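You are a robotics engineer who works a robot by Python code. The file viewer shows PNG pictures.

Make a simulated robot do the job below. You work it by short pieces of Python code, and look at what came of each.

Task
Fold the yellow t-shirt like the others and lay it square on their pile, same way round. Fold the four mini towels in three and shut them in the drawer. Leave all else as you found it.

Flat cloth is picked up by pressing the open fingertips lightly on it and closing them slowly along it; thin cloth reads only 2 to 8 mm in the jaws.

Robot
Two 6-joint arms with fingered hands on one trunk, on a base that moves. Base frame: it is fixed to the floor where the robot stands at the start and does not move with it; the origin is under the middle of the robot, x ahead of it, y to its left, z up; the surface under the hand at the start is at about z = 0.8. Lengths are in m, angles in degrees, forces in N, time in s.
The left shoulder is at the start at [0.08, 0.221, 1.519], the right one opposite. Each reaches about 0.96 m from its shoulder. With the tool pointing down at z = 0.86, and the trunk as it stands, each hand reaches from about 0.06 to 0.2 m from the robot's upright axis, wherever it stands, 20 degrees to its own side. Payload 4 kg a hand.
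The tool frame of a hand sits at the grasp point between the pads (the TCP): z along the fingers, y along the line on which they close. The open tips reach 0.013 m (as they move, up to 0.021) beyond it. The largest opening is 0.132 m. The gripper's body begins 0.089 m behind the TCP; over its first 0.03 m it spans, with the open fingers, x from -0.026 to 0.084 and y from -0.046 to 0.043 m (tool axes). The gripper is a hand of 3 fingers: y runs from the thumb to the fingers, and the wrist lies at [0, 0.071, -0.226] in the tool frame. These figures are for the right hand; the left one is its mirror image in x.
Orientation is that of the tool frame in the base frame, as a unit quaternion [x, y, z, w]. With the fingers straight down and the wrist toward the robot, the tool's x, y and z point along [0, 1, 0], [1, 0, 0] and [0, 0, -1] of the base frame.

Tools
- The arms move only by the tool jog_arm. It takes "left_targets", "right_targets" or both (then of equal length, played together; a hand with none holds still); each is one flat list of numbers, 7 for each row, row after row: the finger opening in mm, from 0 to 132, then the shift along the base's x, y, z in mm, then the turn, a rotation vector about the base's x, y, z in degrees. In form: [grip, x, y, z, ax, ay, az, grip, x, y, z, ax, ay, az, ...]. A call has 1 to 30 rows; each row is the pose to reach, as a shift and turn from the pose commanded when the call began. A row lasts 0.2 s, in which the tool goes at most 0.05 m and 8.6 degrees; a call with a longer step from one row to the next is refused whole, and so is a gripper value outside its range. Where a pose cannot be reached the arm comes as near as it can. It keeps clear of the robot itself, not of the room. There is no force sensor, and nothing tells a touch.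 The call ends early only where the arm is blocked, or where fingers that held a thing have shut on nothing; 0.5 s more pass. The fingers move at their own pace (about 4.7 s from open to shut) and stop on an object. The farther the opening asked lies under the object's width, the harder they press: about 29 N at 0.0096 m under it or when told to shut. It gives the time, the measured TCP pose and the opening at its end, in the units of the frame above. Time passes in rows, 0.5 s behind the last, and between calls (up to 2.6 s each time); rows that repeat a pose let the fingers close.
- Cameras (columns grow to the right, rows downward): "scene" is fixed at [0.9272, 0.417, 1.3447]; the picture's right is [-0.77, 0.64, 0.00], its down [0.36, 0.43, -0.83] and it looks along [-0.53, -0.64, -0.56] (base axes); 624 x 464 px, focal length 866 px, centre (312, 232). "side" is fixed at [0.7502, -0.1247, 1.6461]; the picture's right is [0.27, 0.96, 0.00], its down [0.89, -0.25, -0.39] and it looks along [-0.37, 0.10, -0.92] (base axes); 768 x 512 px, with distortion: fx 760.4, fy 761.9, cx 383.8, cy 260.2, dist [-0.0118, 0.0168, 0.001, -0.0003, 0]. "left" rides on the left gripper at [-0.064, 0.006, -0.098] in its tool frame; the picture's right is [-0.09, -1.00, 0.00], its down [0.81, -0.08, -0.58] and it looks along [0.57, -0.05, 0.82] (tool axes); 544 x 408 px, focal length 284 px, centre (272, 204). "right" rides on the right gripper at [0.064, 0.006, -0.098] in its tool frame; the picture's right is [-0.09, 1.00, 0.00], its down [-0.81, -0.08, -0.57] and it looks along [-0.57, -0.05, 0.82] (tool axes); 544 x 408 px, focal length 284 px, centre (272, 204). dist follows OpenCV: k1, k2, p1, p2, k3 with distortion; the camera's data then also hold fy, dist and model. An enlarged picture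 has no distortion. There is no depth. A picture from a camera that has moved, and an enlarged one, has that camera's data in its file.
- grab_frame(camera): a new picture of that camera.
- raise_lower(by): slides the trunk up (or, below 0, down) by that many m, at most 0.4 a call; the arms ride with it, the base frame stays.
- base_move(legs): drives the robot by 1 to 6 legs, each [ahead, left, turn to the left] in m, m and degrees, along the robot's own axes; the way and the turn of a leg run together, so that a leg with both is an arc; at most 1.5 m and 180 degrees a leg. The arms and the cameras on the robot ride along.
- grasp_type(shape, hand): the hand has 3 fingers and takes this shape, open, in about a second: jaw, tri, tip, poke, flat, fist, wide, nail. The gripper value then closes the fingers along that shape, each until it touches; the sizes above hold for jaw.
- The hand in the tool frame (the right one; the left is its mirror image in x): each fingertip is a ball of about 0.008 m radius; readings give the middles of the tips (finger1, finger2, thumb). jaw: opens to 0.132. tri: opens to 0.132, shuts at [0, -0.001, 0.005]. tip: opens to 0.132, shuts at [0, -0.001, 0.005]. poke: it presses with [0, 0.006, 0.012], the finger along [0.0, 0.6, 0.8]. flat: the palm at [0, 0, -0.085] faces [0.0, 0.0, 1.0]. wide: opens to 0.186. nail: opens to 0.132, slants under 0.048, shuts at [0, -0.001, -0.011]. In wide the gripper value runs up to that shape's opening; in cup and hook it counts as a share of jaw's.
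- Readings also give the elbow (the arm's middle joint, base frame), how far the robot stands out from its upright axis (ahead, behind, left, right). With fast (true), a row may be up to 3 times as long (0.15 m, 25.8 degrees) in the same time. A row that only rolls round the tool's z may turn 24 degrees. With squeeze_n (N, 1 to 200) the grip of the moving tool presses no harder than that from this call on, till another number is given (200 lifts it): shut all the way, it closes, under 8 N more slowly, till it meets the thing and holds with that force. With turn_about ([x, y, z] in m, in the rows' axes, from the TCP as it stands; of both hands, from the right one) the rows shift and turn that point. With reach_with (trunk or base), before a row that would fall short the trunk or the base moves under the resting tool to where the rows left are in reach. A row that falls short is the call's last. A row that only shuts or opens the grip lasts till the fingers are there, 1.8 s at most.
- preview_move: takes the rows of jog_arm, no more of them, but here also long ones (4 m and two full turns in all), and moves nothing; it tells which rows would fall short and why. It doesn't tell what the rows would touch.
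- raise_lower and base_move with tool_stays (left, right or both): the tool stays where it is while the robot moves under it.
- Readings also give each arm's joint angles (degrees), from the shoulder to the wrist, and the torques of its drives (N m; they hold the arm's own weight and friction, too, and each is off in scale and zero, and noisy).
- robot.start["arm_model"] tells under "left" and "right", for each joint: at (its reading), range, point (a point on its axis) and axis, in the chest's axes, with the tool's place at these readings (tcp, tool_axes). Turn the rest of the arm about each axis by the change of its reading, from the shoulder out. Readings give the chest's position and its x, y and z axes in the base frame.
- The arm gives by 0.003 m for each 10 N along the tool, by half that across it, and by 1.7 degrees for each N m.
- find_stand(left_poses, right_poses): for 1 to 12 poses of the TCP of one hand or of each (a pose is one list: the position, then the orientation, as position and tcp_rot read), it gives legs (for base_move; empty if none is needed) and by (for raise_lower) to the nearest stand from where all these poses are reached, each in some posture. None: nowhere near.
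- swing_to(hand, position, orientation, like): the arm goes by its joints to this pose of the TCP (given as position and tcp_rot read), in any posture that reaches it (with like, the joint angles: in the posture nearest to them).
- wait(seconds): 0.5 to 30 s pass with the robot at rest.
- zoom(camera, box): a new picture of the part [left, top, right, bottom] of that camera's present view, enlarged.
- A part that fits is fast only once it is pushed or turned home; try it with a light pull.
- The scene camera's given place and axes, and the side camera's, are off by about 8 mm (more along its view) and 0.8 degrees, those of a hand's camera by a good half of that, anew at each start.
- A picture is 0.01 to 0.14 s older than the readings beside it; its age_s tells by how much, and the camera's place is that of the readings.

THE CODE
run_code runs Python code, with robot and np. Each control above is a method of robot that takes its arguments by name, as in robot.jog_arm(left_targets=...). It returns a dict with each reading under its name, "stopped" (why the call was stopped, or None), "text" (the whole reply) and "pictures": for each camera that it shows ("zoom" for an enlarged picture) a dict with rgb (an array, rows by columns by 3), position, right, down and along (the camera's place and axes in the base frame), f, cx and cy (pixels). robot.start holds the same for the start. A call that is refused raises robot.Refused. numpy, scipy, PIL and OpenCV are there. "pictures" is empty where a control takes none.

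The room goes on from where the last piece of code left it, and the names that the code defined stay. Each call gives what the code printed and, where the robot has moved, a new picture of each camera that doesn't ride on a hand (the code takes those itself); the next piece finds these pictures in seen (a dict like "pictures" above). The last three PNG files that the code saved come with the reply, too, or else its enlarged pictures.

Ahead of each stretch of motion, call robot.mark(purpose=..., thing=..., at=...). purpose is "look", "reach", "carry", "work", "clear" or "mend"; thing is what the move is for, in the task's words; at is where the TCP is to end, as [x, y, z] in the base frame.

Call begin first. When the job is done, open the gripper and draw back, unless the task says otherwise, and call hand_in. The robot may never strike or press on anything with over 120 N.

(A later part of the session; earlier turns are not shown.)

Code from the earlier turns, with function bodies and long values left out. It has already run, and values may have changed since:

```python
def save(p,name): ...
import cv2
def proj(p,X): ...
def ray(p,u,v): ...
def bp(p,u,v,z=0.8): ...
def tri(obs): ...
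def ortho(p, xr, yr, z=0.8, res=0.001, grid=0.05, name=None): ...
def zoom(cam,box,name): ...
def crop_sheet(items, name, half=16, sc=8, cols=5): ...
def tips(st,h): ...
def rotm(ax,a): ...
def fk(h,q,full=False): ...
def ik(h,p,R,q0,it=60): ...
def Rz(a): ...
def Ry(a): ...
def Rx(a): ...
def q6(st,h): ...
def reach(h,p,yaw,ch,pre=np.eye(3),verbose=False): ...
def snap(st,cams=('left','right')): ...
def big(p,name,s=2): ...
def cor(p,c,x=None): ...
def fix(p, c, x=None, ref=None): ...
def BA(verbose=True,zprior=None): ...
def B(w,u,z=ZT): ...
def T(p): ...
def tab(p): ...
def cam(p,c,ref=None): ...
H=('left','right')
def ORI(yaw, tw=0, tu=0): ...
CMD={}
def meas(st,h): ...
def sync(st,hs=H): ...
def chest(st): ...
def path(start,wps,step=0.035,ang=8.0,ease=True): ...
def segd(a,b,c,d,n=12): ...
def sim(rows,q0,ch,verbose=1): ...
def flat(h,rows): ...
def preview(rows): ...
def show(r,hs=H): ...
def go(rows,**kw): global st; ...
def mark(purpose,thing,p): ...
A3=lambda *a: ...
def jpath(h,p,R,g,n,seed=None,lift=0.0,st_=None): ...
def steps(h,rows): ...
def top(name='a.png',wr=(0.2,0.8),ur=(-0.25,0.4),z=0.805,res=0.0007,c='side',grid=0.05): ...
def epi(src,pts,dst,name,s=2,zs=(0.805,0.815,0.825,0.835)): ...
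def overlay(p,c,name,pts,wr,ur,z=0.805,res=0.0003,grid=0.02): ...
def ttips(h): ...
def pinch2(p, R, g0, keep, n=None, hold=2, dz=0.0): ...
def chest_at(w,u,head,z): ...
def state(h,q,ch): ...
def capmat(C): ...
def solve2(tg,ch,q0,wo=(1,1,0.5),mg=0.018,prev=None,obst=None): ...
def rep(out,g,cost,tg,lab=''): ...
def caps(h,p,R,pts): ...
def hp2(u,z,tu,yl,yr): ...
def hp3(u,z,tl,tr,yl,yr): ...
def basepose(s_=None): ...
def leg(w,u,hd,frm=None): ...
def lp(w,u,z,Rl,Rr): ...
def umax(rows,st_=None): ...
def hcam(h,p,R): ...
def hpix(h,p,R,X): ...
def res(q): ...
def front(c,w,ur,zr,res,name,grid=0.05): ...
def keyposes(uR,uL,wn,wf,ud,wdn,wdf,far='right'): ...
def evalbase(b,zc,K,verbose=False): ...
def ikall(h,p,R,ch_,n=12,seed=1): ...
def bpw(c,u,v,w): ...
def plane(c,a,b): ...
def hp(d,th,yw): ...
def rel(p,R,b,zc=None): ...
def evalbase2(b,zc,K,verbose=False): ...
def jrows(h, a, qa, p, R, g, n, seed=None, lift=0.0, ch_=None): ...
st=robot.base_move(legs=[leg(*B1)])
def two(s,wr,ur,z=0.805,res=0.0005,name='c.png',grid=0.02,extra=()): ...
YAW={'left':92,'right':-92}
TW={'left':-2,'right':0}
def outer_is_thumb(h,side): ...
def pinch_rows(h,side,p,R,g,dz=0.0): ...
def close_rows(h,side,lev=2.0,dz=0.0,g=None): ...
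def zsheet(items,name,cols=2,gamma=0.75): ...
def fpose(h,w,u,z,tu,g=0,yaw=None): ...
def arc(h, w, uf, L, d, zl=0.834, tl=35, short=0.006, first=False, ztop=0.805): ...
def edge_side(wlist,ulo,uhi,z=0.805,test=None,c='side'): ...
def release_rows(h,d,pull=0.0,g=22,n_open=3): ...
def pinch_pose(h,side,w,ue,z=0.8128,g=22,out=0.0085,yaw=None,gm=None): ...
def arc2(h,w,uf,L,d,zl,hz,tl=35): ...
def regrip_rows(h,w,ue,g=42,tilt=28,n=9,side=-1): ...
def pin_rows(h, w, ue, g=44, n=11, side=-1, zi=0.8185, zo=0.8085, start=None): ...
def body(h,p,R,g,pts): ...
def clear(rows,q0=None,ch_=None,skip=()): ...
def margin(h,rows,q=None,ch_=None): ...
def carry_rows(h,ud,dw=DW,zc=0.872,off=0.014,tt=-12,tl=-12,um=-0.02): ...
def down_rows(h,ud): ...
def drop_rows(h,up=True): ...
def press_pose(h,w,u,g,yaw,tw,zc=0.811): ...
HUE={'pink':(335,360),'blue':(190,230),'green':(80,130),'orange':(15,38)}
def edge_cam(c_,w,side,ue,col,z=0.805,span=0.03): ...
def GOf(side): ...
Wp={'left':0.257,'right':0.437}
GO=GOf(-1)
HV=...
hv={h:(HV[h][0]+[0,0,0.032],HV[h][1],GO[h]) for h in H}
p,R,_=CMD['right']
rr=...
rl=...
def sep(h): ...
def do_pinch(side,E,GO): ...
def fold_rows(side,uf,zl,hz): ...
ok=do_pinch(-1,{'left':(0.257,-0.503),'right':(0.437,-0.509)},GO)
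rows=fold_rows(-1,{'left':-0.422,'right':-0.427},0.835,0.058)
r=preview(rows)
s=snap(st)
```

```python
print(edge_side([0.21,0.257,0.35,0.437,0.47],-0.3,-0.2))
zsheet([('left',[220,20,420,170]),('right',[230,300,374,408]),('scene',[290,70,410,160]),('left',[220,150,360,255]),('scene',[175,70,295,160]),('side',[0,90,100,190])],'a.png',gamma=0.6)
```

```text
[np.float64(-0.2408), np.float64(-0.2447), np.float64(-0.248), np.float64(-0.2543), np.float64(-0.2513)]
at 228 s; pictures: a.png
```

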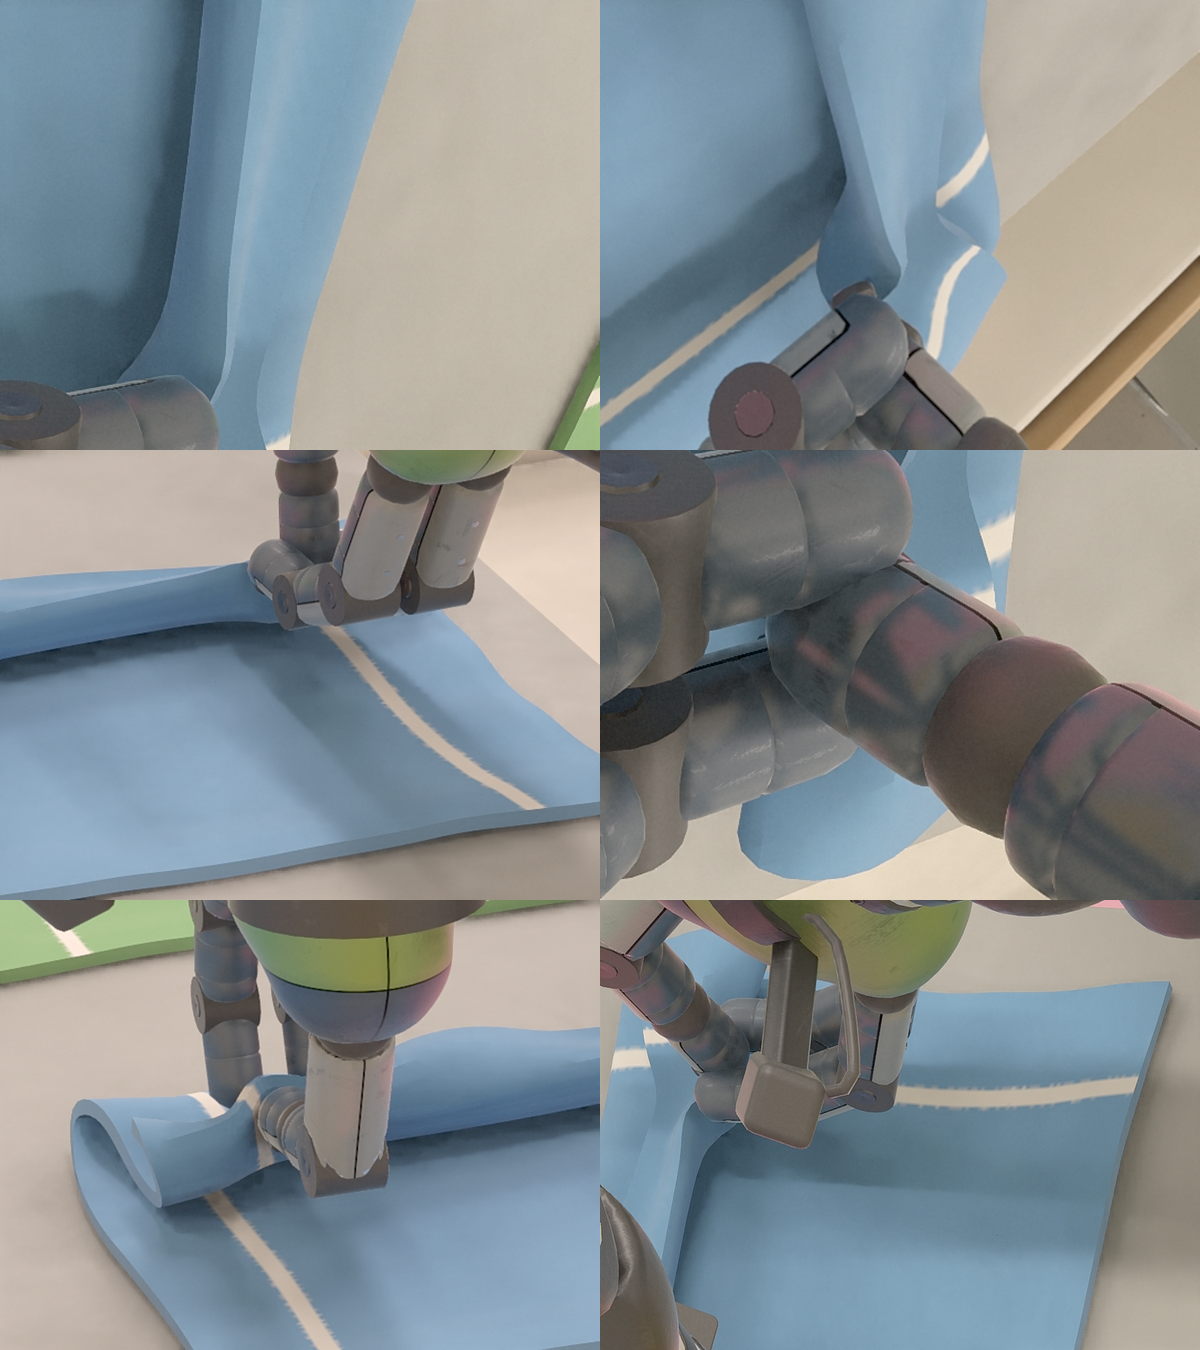

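```python
def release_to_edge(d,pull,EW,GO2,zmid=0.868):
    rows={}
    for h in H:
        p,R,_=CMD[h];ax=-R[:,2];p1=p+[0,d*pull[h],0]
        r_=[(p+[0,d*pull[h]*0.5,0],R,0),(p1,R,0)]+[(p1+ax*0.001*i+[0,d*0.002*i,0],R,22) for i in (1,2,3)]
        a=r_[-1];P_=pinch_pose(h,d,*EW[h],g=GO2[h]);hv=P_[0]+[0,0,0.032]
        b=a[0]+ax*0.024+[0,d*0.012,-0.003]
        r_+=path(a,[(b,R,24,3),(A3(p[0],(b[1]+hv[1])/2,zmid),ORI(YAW[h],TW[h],d*20),GO2[h],2),(hv,P_[1],GO2[h],4)])
        rows[h]=r_
    return rows
GO=GOf(1)
rows=release_to_edge(1,{'left':0.002,'right':0.008},{'left':(0.257,-0.245),'right':(0.437,-0.254)},GO)
r=preview(rows)
if 'every row' in r['text']:
    mark('reach','blue mini towel',rows['right'][-1][0]);go(rows)
    s=snap(st);two(s,(0.17,0.53),(-0.46,-0.2),z=0.805)
    z=robot.zoom(camera='scene',box=[160,0,440,208])['pictures']['zoom'];big(z,'a.png',1.7)
    for h in H:print(edge_cam(cam(s[h],h),Wp[h]+np.array([-0.012,0,0.012,0.025]),1,-0.25,'blue'))
```

```text
every row is in reach
left fingertips at the last pose, as now bent (base frame): [[0.172, -0.327, 0.843], [0.149, -0.319, 0.842], [0.159, -0.327, 0.846]]
right fingertips at the last pose, as now bent (base frame): [[0.334, -0.41, 0.842], [0.312, -0.401, 0.842], [0.329, -0.39, 0.844]]
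t 232.2 stopped None
left [ 0.257  -0.2575  0.8452] d [0.2 0.6 0.4] dR [-0.1 -0.  -0.1] gap 0.0263 q [-18, 31, 82, 44, -107, 103] tq [0.54, 18.66, 7.66, 0.57, 0.3, -0.07]
   tips [[-0.0117, 0.0218, 0.0048], [0.0122, 0.021, 0.0046], [0.0001, -0.0215, 0.0039]] z [0.84   0.8394 0.8421]
right [ 0.4365 -0.2707  0.8452] d [-0.5 -0.1  0.4] dR [ 0.1 -0.   0. ] gap 0.031 q [-6, 50, 50, 30, -81, 120] tq [0.95, 19.15, 4.26, 0.41, 0.19, -0.04]
   tips [[0.0124, 0.0243, 0.0048], [-0.0114, 0.0245, 0.0052], [-0.0008, -0.0254, 0.0043]] z [0.8425 0.8421 0.8388]
[None, -0.2461, -0.2467, -0.247]
[-0.2542, -0.2542, -0.2533, -0.2521]
at 232 s; pictures: scene, side, c.png, a.png
```

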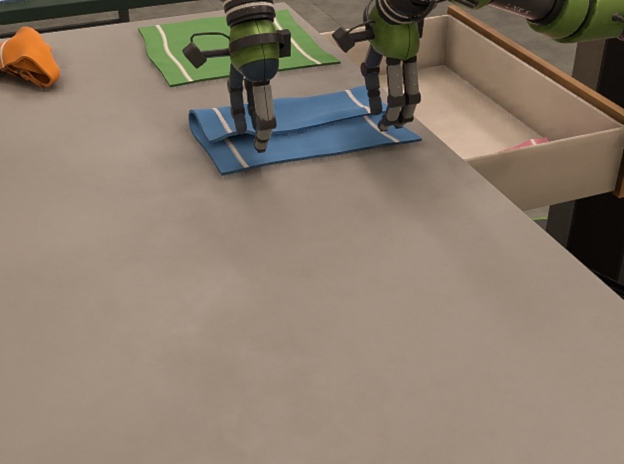

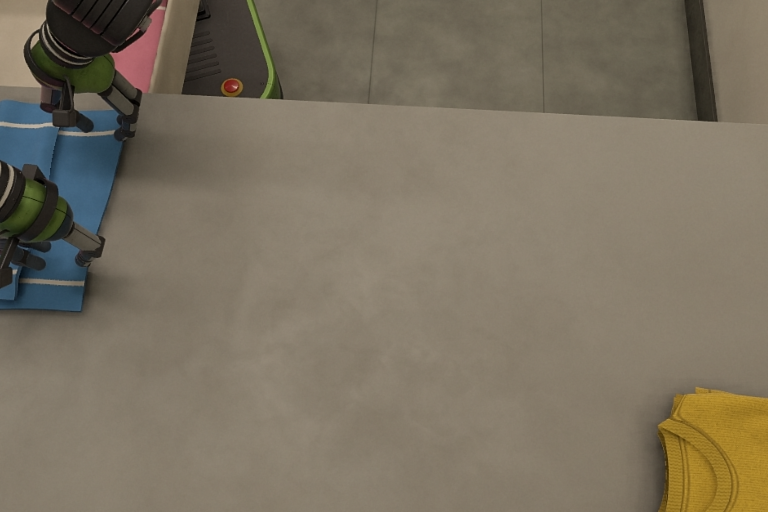

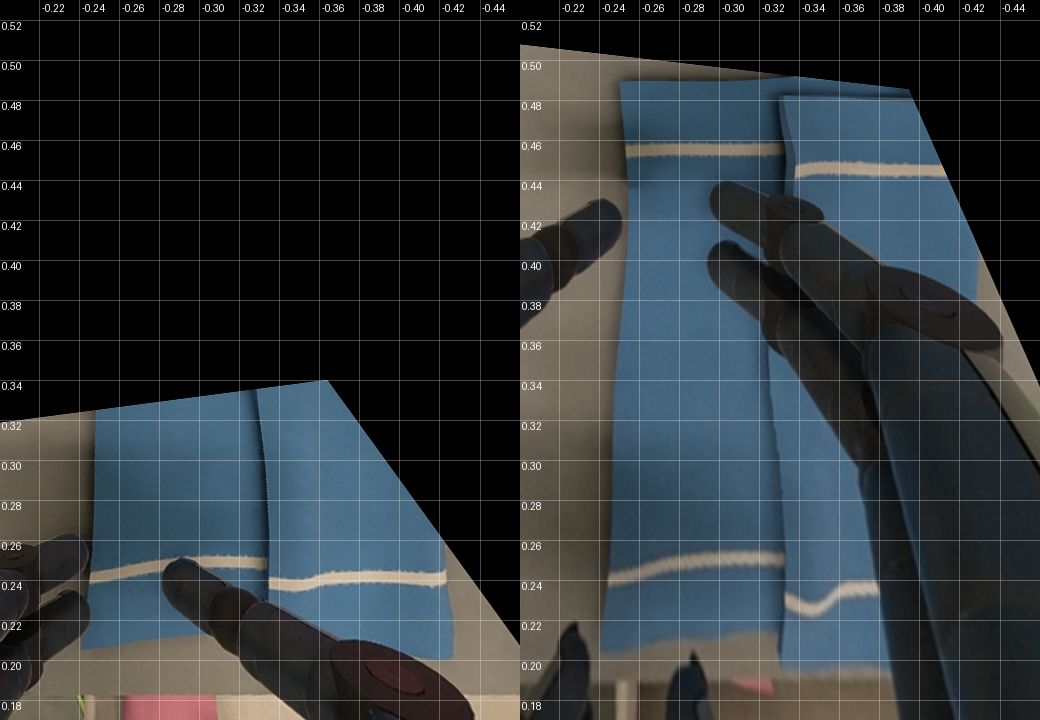

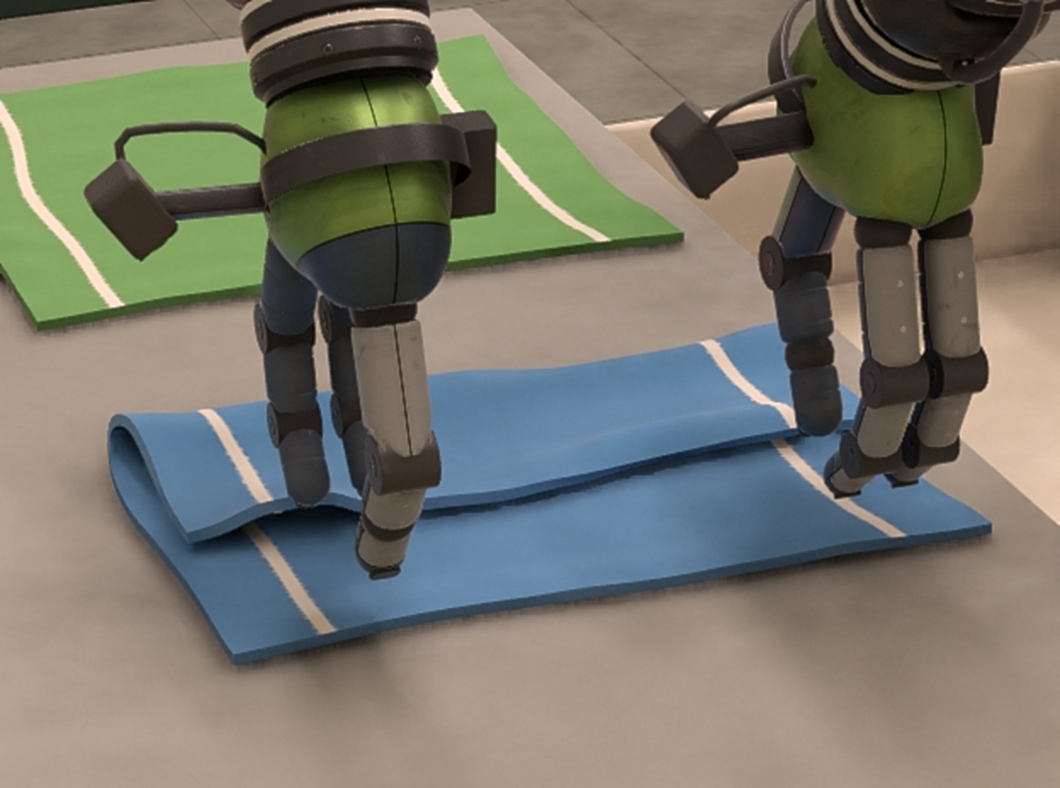

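```python
def do_pinch(side,E,GO,delay=2):
    sync(st)
    PP={h:pinch_pose(h,side,*E[h],g=GO[h],gm=st[h+'_finger_gap']*1000) for h in H}
    rows={h:path(CMD[h],[(PP[h][0]+[0,0,0.010],PP[h][1],GO[h],2),(PP[h][0],PP[h][1],GO[h],3)]) for h in H}
    for h in H:
        c_=pinch2(PP[h][0],PP[h][1],GO[h],+1 if outer_is_thumb(h,side) else -1,n=8,hold=1+delay);G=[GO[h]]*delay+[x[2] for x in c_]
        rows[h]+=[rows[h][-1]]+[(x[0],x[1],G[i]) for i,x in enumerate(c_)]
    assert 'every row' in robot.preview_move(**{h+'_targets':flat(h,rows[h]) for h in rows})['text']
    go(rows);print('sep',[sep(h) for h in H]);return all(sep(h)>0.014 for h in H)
def fold_rows(side,uf,zl,hz,L=0.073):
    return {h:arc2(h,CMD[h][0][0],uf[h],L-(0.003 if outer_is_thumb(h,side) else 0),-side,zl,hz-(0.002 if outer_is_thumb(h,side) else 0)) for h in H}
mark('work','blue mini towel',A3(0.437,-0.285,0.813))
ok=do_pinch(1,{'left':(0.257,-0.2462),'right':(0.437,-0.2542)},GO)
s=snap(st);two(s,(0.17,0.53),(-0.46,-0.2),z=0.805)
if ok:
    rows=fold_rows(1,{'left':-0.327,'right':-0.332},0.843,0.048,L=0.065)
    r=preview(rows)
    if 'every row' in r['text']:
        mark('work','blue mini towel',rows['right'][-1][0]);go(rows)
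s=snap(st);big(s['right'],'b.png',1.5);two(s,(0.17,0.53),(-0.48,-0.22),z=0.812,name='a.png')
```

```text
t 236.2 stopped None
left [ 0.2572 -0.2764  0.8127] d [-0.3  0.1 -0.1] dR [0.  0.1 0.5] gap 0.0115 q [-20, 30, 78, 43, -102, 101] tq [0.46, 17.33, 6.92, 0.52, 0.0, -0.04]
   tips [[-0.012, 0.008, 0.0025], [0.0117, 0.0093, 0.0027], [-0.0005, -0.0082, 0.0001]] z [0.8103 0.8093 0.8129]
right [ 0.437  -0.2872  0.8149] d [0.6 0.1 2.1] dR [-0.1 -0.1 -0.1] gap 0.0112 q [-5, 48, 48, 31, -79, 117] tq [0.71, 16.82, 2.77, 0.13, 0.23, -0.07]
   tips [[0.0126, 0.0085, 0.0029], [-0.0119, 0.0082, 0.0028], [0.0, -0.0069, 0.0001]] z [0.8128 0.8128 0.8142]
sep [np.float64(0.0168), np.float64(0.0152)]
every row is in reach
left fingertips at the last pose, as now bent (base frame): [[0.136, -0.434, 0.845], [0.113, -0.426, 0.845], [0.121, -0.444, 0.838]]
right fingertips at the last pose, as now bent (base frame): [[0.301, -0.507, 0.836], [0.278, -0.499, 0.836], [0.294, -0.493, 0.847]]
t 240.1 stopped None
left [ 0.2577 -0.3755  0.8425] d [ 0.2 -0.5 -0.5] dR [-0.2  0.   0.3] gap 0.0101 q [-44, 38, 69, 4, -102, 114] tq [0.64, 20.11, 7.83, -0.03, 0.09, -0.13]
   tips [[-0.0118, 0.0091, 0.0031], [0.0117, 0.0093, 0.0027], [-0.0001, -0.0073, 0.0001]] z [0.8458 0.845  0.8383]
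right [ 0.4372 -0.3781  0.8429] d [ 0.8 -0.1 -0.1] dR [0.1 0.1 0.2] gap 0.0108 q [15, 34, 64, 74, -85, 100] tq [0.18, 16.61, 3.87, 0.8, 0.42, -0.12]
   tips [[0.0116, 0.0067, 0.003], [-0.0119, 0.0082, 0.0028], [0.0, -0.0069, 0.0001]] z [0.8364 0.8362 0.8468]
at 240 s; pictures: scene, side, c.png, b.png, a.png
```

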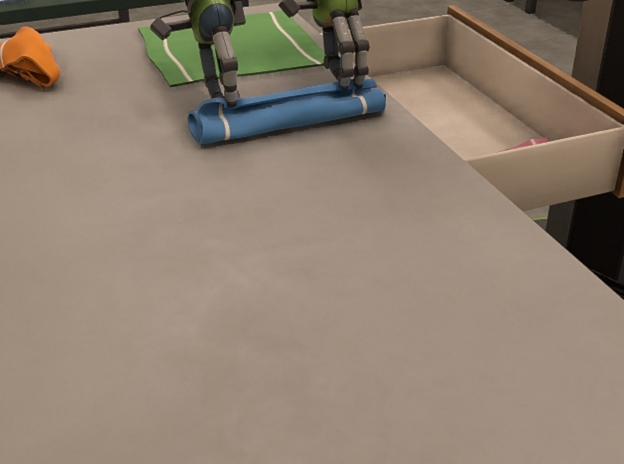

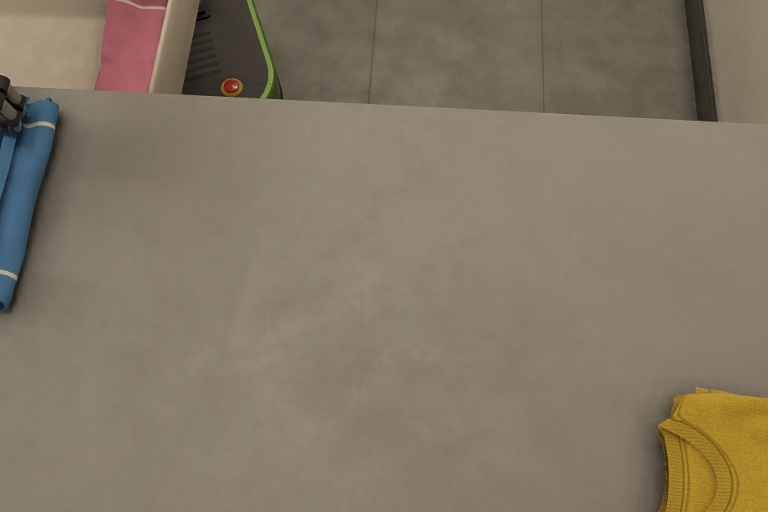

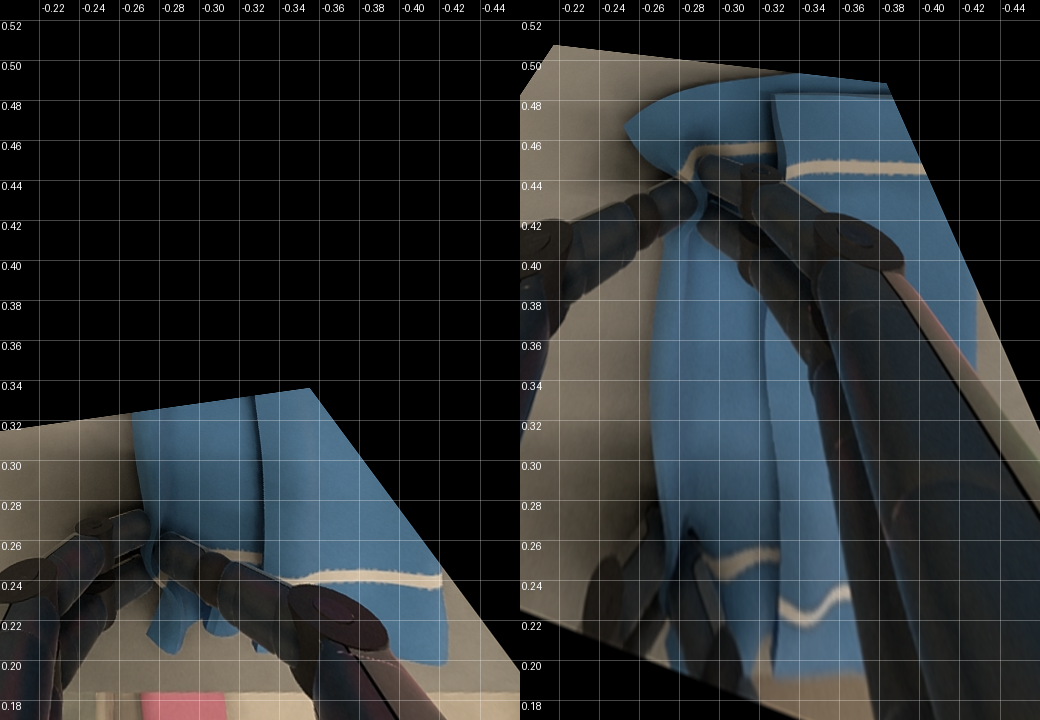

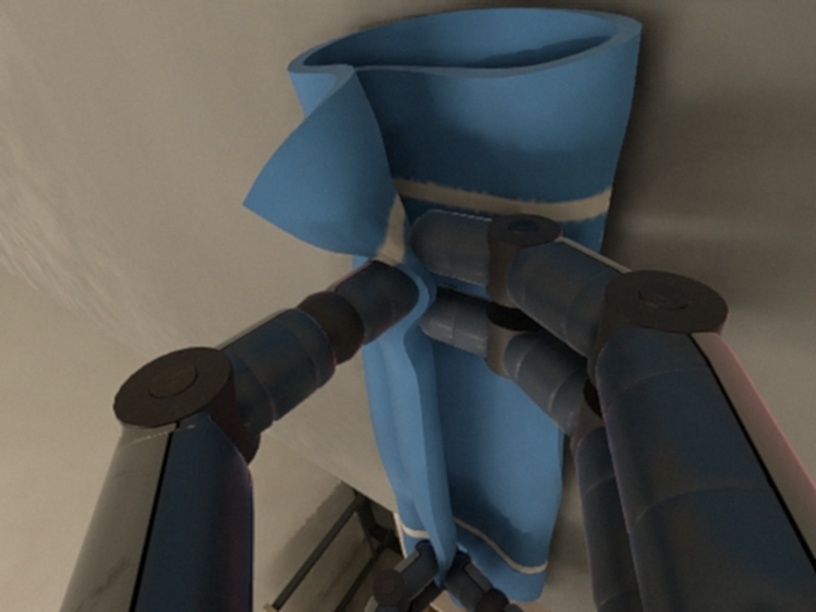

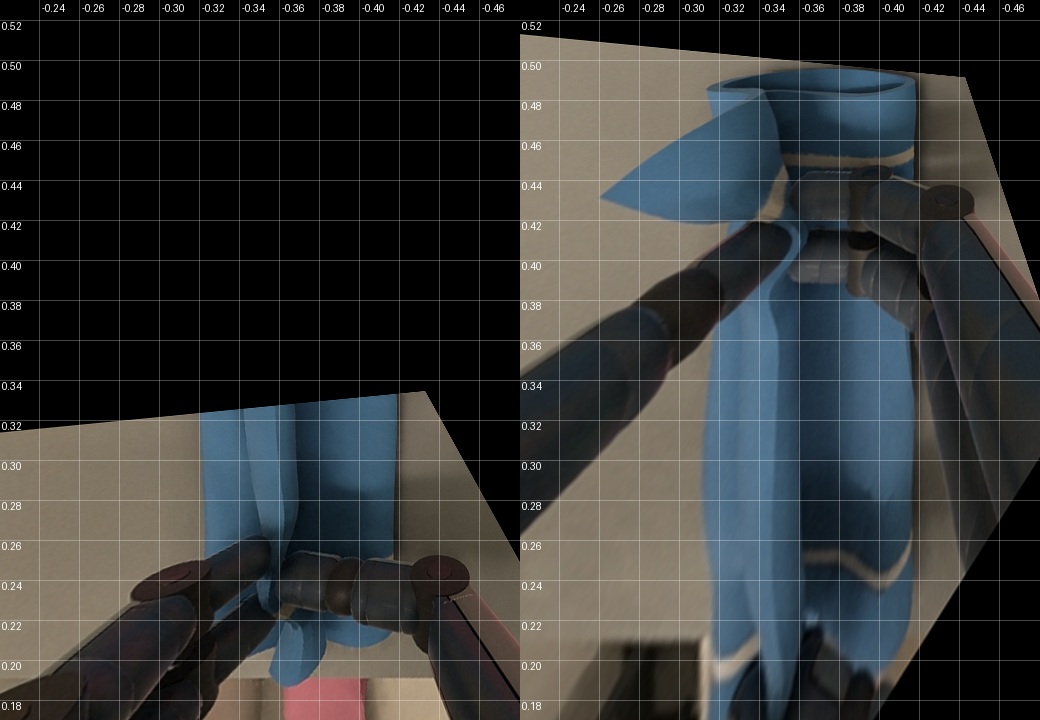

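```python
print(edge_side([0.21,0.257,0.35,0.437,0.47],-0.36,-0.28,z=0.815))
def release_to_hover(pull,uh):
    rows={}
    for h in H:
        p,R,_=CMD[h];p1=p+[0,-pull,-0.001];ax=-R[:,2]
        r_=[(p+[0,-pull/2,0],R,0),(p1,R,0)]+[(p1+ax*0.001*i+[0,-0.002*i,0],R,22) for i in (1,2,3)]
        b=r_[-1][0]+ax*0.020+[0,-0.014,-0.004]
        r_+=path(r_[-1],[(b,R,30,3),(A3(p[0],b[1]-0.002,0.870),ORI(YAW[h],TW[h],-24),44,3),(A3(p[0],uh,0.858),ORI(YAW[h],TW[h],-14),44,2)])
        rows[h]=r_
    return rows
rows=release_to_hover(0.011,-0.412)
r=preview(rows)
if 'every row' in r['text']:
    mark('clear','blue mini towel',rows['right'][-1][0]);go(rows)
    s=snap(st);big(s['right'],'b.png',1.5);two(s,(0.17,0.53),(-0.50,-0.26),z=0.812)
    z=robot.zoom(camera='scene',box=[160,0,440,208])['pictures']['zoom'];big(z,'a.png',1.7)
    print(edge_side([0.21,0.257,0.35,0.437,0.47],-0.36,-0.28,z=0.815))
```

```text
[np.float64(-0.3463), np.float64(-0.3334), np.float64(-0.3346), np.float64(-0.3295), np.float64(-0.3316)]
every row is in reach
left fingertips at the last pose, as now bent (base frame): [[0.125, -0.467, 0.856], [0.102, -0.46, 0.856], [0.108, -0.479, 0.856]]
right fingertips at the last pose, as now bent (base frame): [[0.29, -0.54, 0.853], [0.267, -0.533, 0.853], [0.283, -0.524, 0.86]]
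t 243.2 stopped None
left [ 0.2575 -0.4125  0.8577] d [ 0.  -0.5 -0.3] dR [ 0.1 -0.   0.5] gap 0.0428 q [-40, 36, 77, 24, -100, 117] tq [-0.03, 20.92, 7.51, 0.25, 0.35, -0.06]
   tips [[-0.0119, 0.0292, 0.0059], [0.0115, 0.0298, 0.006], [0.0, -0.0307, 0.0047]] z [0.8596 0.8586 0.8457]
right [ 0.4368 -0.4123  0.8584] d [ 0.4 -0.3  0.4] dR [0.  0.1 0. ] gap 0.0428 q [12, 36, 72, 53, -92, 111] tq [0.01, 16.76, 3.94, 0.52, 0.29, 0.0]
   tips [[0.0126, 0.0307, 0.0046], [-0.0117, 0.0295, 0.0057], [-0.0002, -0.0314, 0.0045]] z [0.8464 0.8458 0.8616]
[np.float64(-0.28), np.float64(-0.3172), np.float64(-0.3106), np.float64(-0.3121), np.float64(-0.3103)]
at 243 s; pictures: scene, side, b.png, c.png, a.png
```

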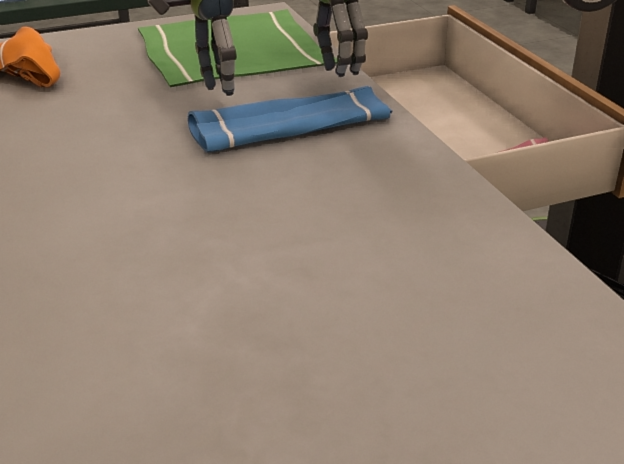

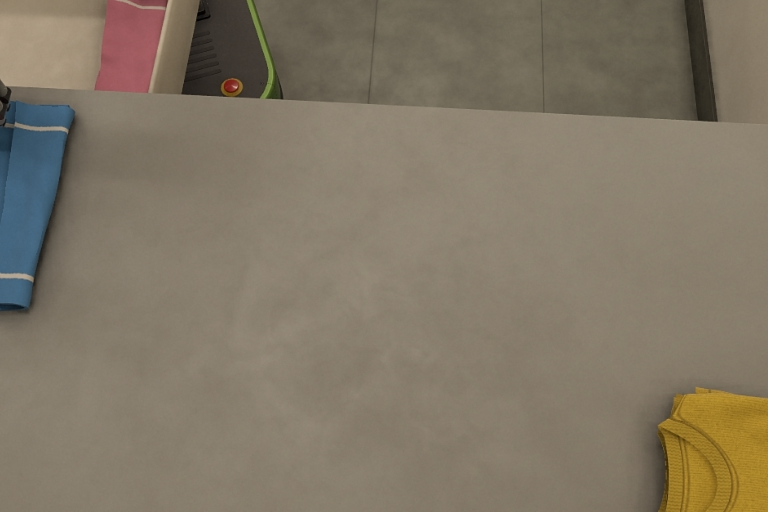

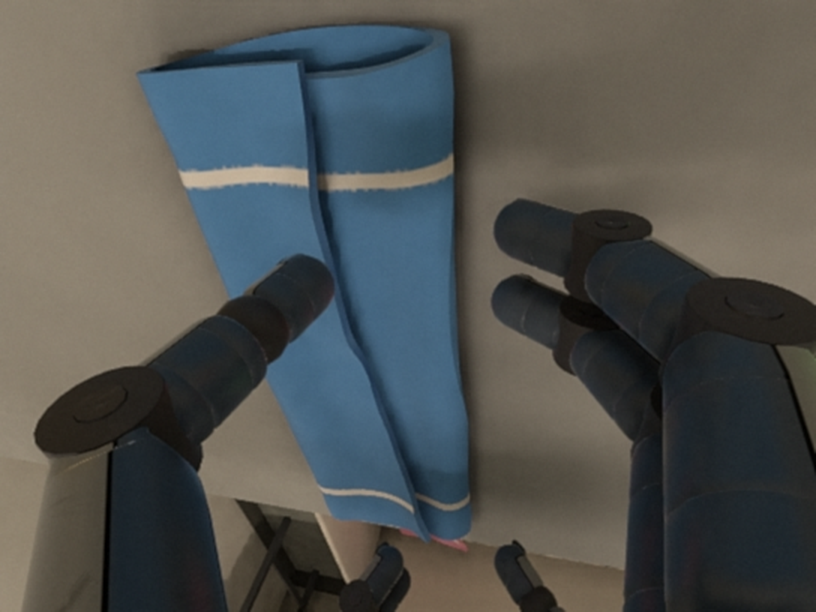

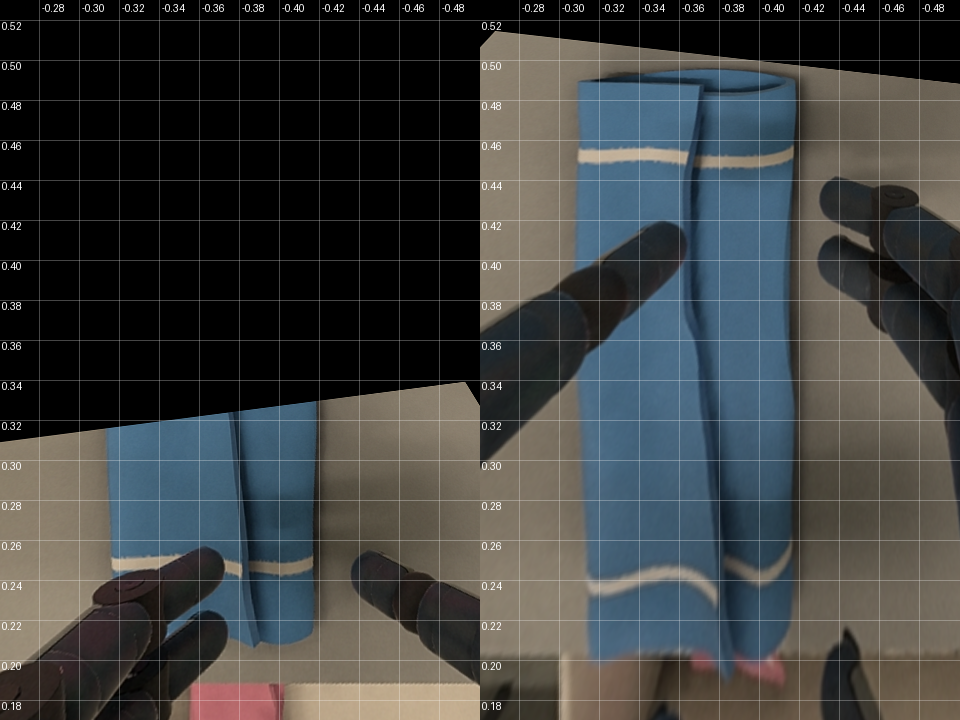

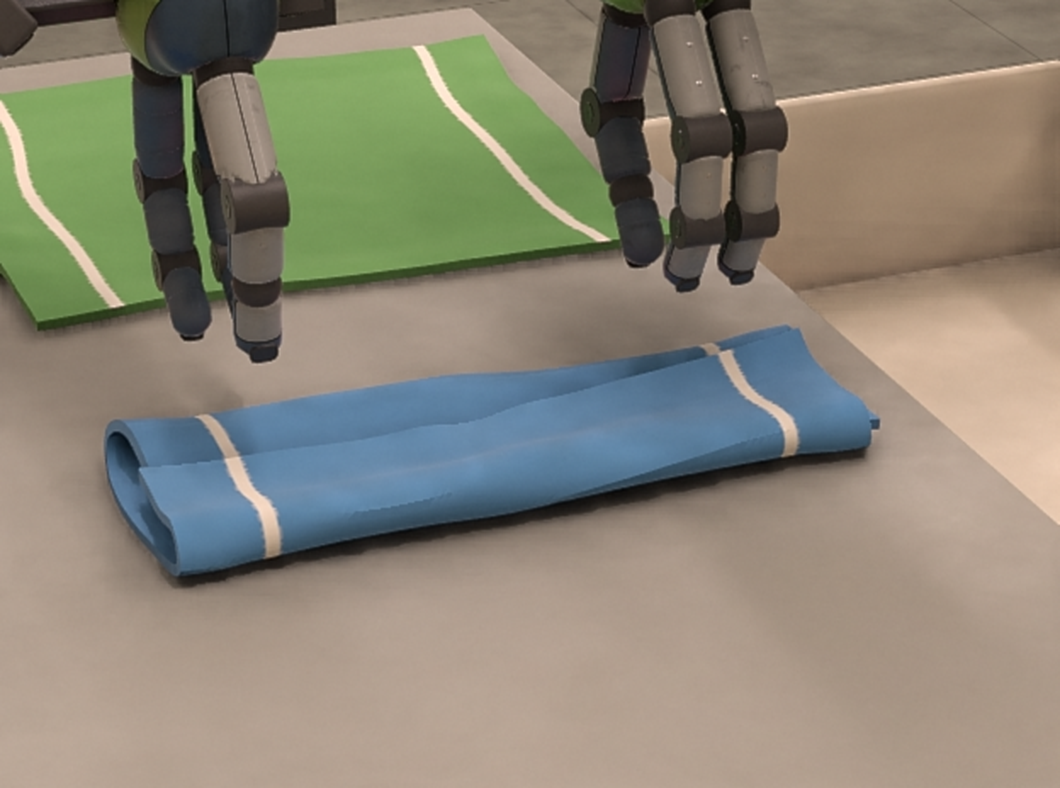

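```python
sync(st);rows={}
for h,ue in (('left',-0.381),('right',-0.369)):
    w=Wp[h];f=lambda u,z,tu=-16,g=44:(A3(w,u+0.0275,z+0.013),ORI(YAW[h],TW[h],tu),g)
    rows[h]=path(CMD[h],[f(ue-0.016,0.838)+(3,),f(ue-0.009,0.8255)+(2,),f(ue+0.016,0.8245)+(3,),f(-0.330,0.832)+(3,),f(-0.302,0.850,-10)+(3,),(A3(w,-0.275,0.885),ORI(YAW[h],TW[h],2),40,3),(A3(w,-0.322,0.868),ORI(YAW[h],TW[h],18),30,4)])
r=preview(rows);print([steps(h,rows[h]) for h in H])
if 'every row' in r['text']:
    mark('mend','blue mini towel',rows['right'][-1][0]);go(rows)
    s=snap(st);big(s['right'],'b.png',1.5);two(s,(0.17,0.53),(-0.46,-0.2),z=0.81)
    z=robot.zoom(camera='scene',box=[160,0,440,208])['pictures']['zoom'];big(z,'a.png',1.7)
```

```text
every row is in reach
left fingertips at the last pose, as now bent (base frame): [[0.159, -0.365, 0.853], [0.136, -0.358, 0.852], [0.13, -0.417, 0.873]]
right fingertips at the last pose, as now bent (base frame): [[0.31, -0.477, 0.872], [0.288, -0.469, 0.871], [0.32, -0.419, 0.854]]
[(np.float64(0.02), np.float64(4.0)), (np.float64(0.025), np.float64(4.0))]
t 248.0 stopped None
left [ 0.257  -0.321   0.8678] d [-0.   1.  -0.2] dR [-0.2  0.2 -0. ] gap 0.0295 q [-18, 31, 81, 60, -102, 107] tq [1.2, 18.58, 7.48, 0.86, 0.47, -0.17]
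   tips [[-0.0118, 0.0237, 0.0058], [0.0123, 0.0227, 0.0054], [-0.0002, -0.0242, 0.0041]] z [0.8551 0.8553 0.8715]
right [ 0.437  -0.3212  0.8677] d [ 0.   0.8 -0.3] dR [-0.2  0.   0.1] gap 0.0288 q [-7, 51, 52, 18, -91, 122] tq [0.15, 20.08, 4.11, 0.14, 0.24, -0.1]
   tips [[0.0126, 0.0225, 0.0047], [-0.0113, 0.0231, 0.0052], [-0.0007, -0.0245, 0.0048]] z [0.8704 0.8698 0.8555]
at 248 s; pictures: scene, side, b.png, c.png, a.png
```

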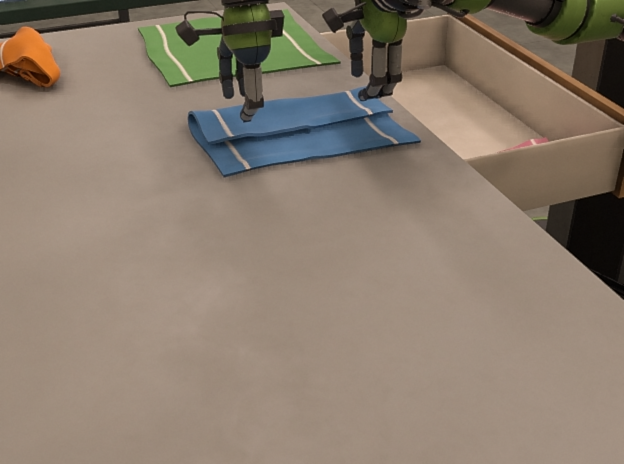

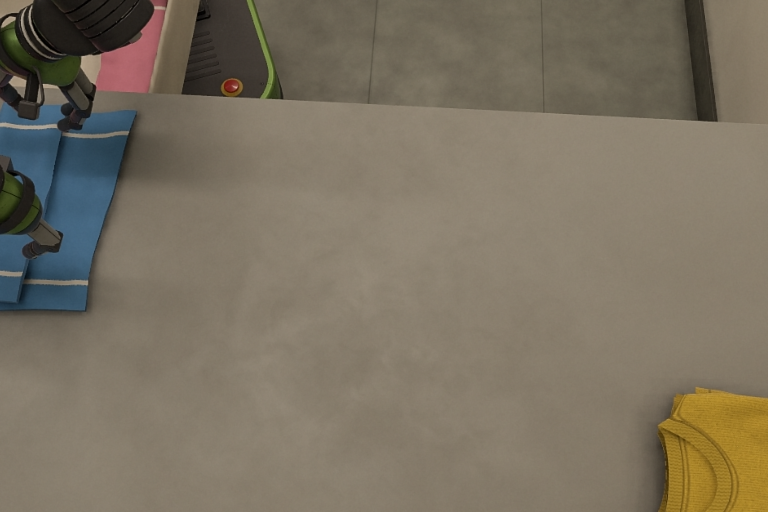

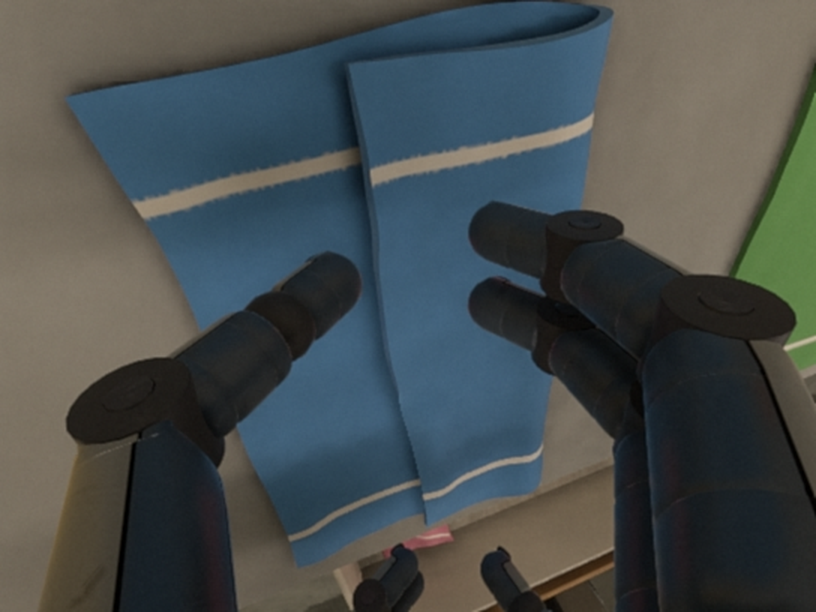

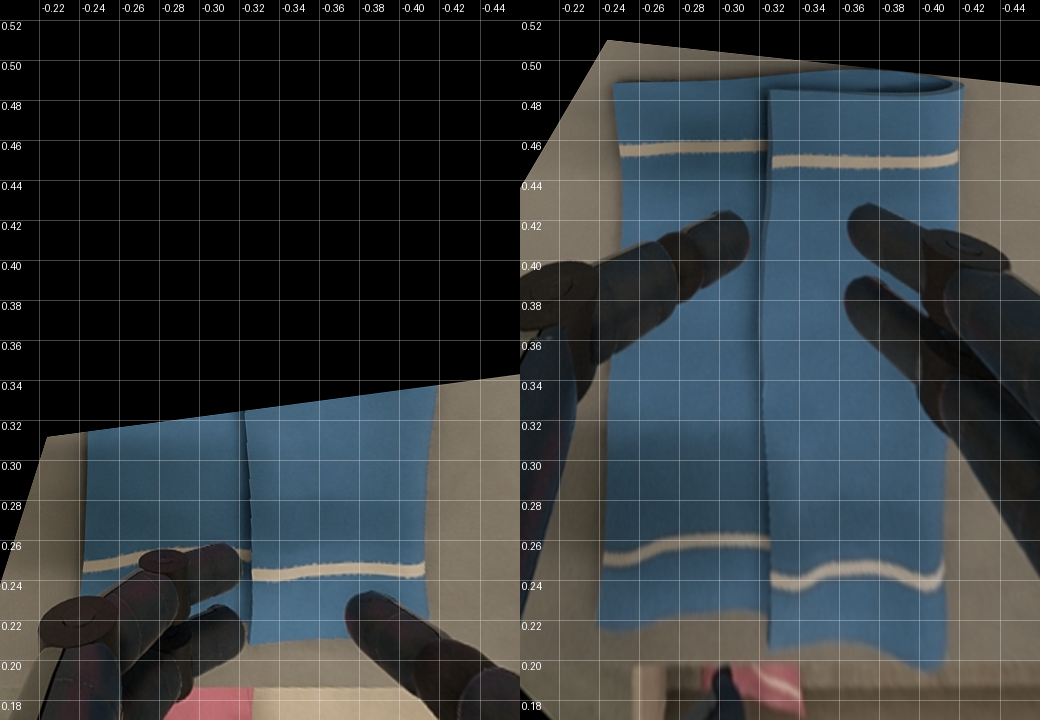

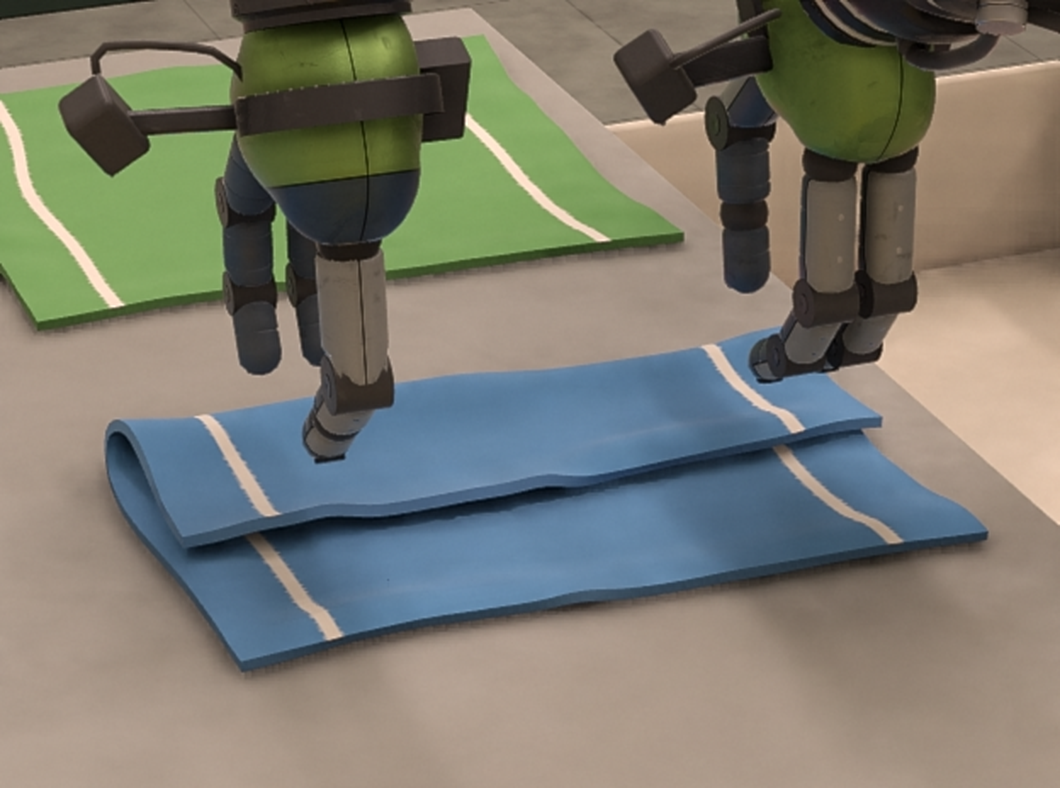

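```python
sync(st);rows={};GO=GOf(1)
for h,ue,ul in (('left',-0.3255,-0.2435),('right',-0.324,-0.251)):
    w=Wp[h];f=lambda u,z,tu=22:(A3(w,u-0.020,z+0.0134),ORI(YAW[h],TW[h],tu),30)
    P_=pinch_pose(h,1,w,ul,g=30)
    rows[h]=path(CMD[h],[f(ue+0.016,0.826)+(2,),f(ue+0.013,0.817)+(2,),f(ue+0.008-0.029,0.8175)+(6,),f(ue+0.008-0.029,0.8175)+(1,),f(ue-0.005,0.828,20)+(2,),(A3(w,-0.295,0.852),ORI(YAW[h],TW[h],10),30,2),(P_[0]+[0,0,0.032],P_[1],30,3)])
r=preview(rows);print([steps(h,rows[h]) for h in H])
if 'every row' in r['text']:
    mark('mend','blue mini towel',rows['right'][9][0]);go(rows)
    s=snap(st);two(s,(0.17,0.53),(-0.46,-0.2),z=0.812)
    z=robot.zoom(camera='scene',box=[160,0,440,208])['pictures']['zoom'];big(z,'a.png',1.7)
    for h in H:print(edge_cam(cam(s[h],h),Wp[h]+np.array([-0.012,0,0.012,0.025]),1,-0.25,'blue'))
```

```text
every row is in reach
left fingertips at the last pose, as now bent (base frame): [[0.178, -0.309, 0.838], [0.155, -0.302, 0.839], [0.152, -0.35, 0.842]]
right fingertips at the last pose, as now bent (base frame): [[0.33, -0.419, 0.842], [0.308, -0.411, 0.841], [0.336, -0.371, 0.838]]
[(np.float64(0.029), np.float64(5.0)), (np.float64(0.028), np.float64(5.0))]
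t 252.7 stopped None
left [ 0.2565 -0.2581  0.8449] d [-0.4  0.   0.1] dR [-0.2 -0.  -0.4] gap 0.0295 q [-18, 31, 82, 44, -107, 103] tq [1.49, 19.22, 7.54, 0.66, 0.18, -0.18]
   tips [[-0.0118, 0.0237, 0.0058], [0.0127, 0.0231, 0.0064], [-0.0002, -0.0242, 0.0041]] z [0.8386 0.8372 0.8418]
right [ 0.437  -0.267   0.8447] d [-0.  -0.4 -0.1] dR [-0.   0.2  0. ] gap 0.0292 q [-7, 51, 48, 30, -80, 120] tq [0.85, 19.06, 4.5, 0.37, 0.13, -0.04]
   tips [[0.0126, 0.0225, 0.0047], [-0.0113, 0.0231, 0.0052], [-0.0007, -0.0245, 0.0048]] z [0.842  0.8415 0.8378]
[-0.2428, -0.2446, -0.2458, -0.2476]
[-0.2668, -0.2683, -0.2689, None]
at 253 s; pictures: scene, side, c.png, a.png
```

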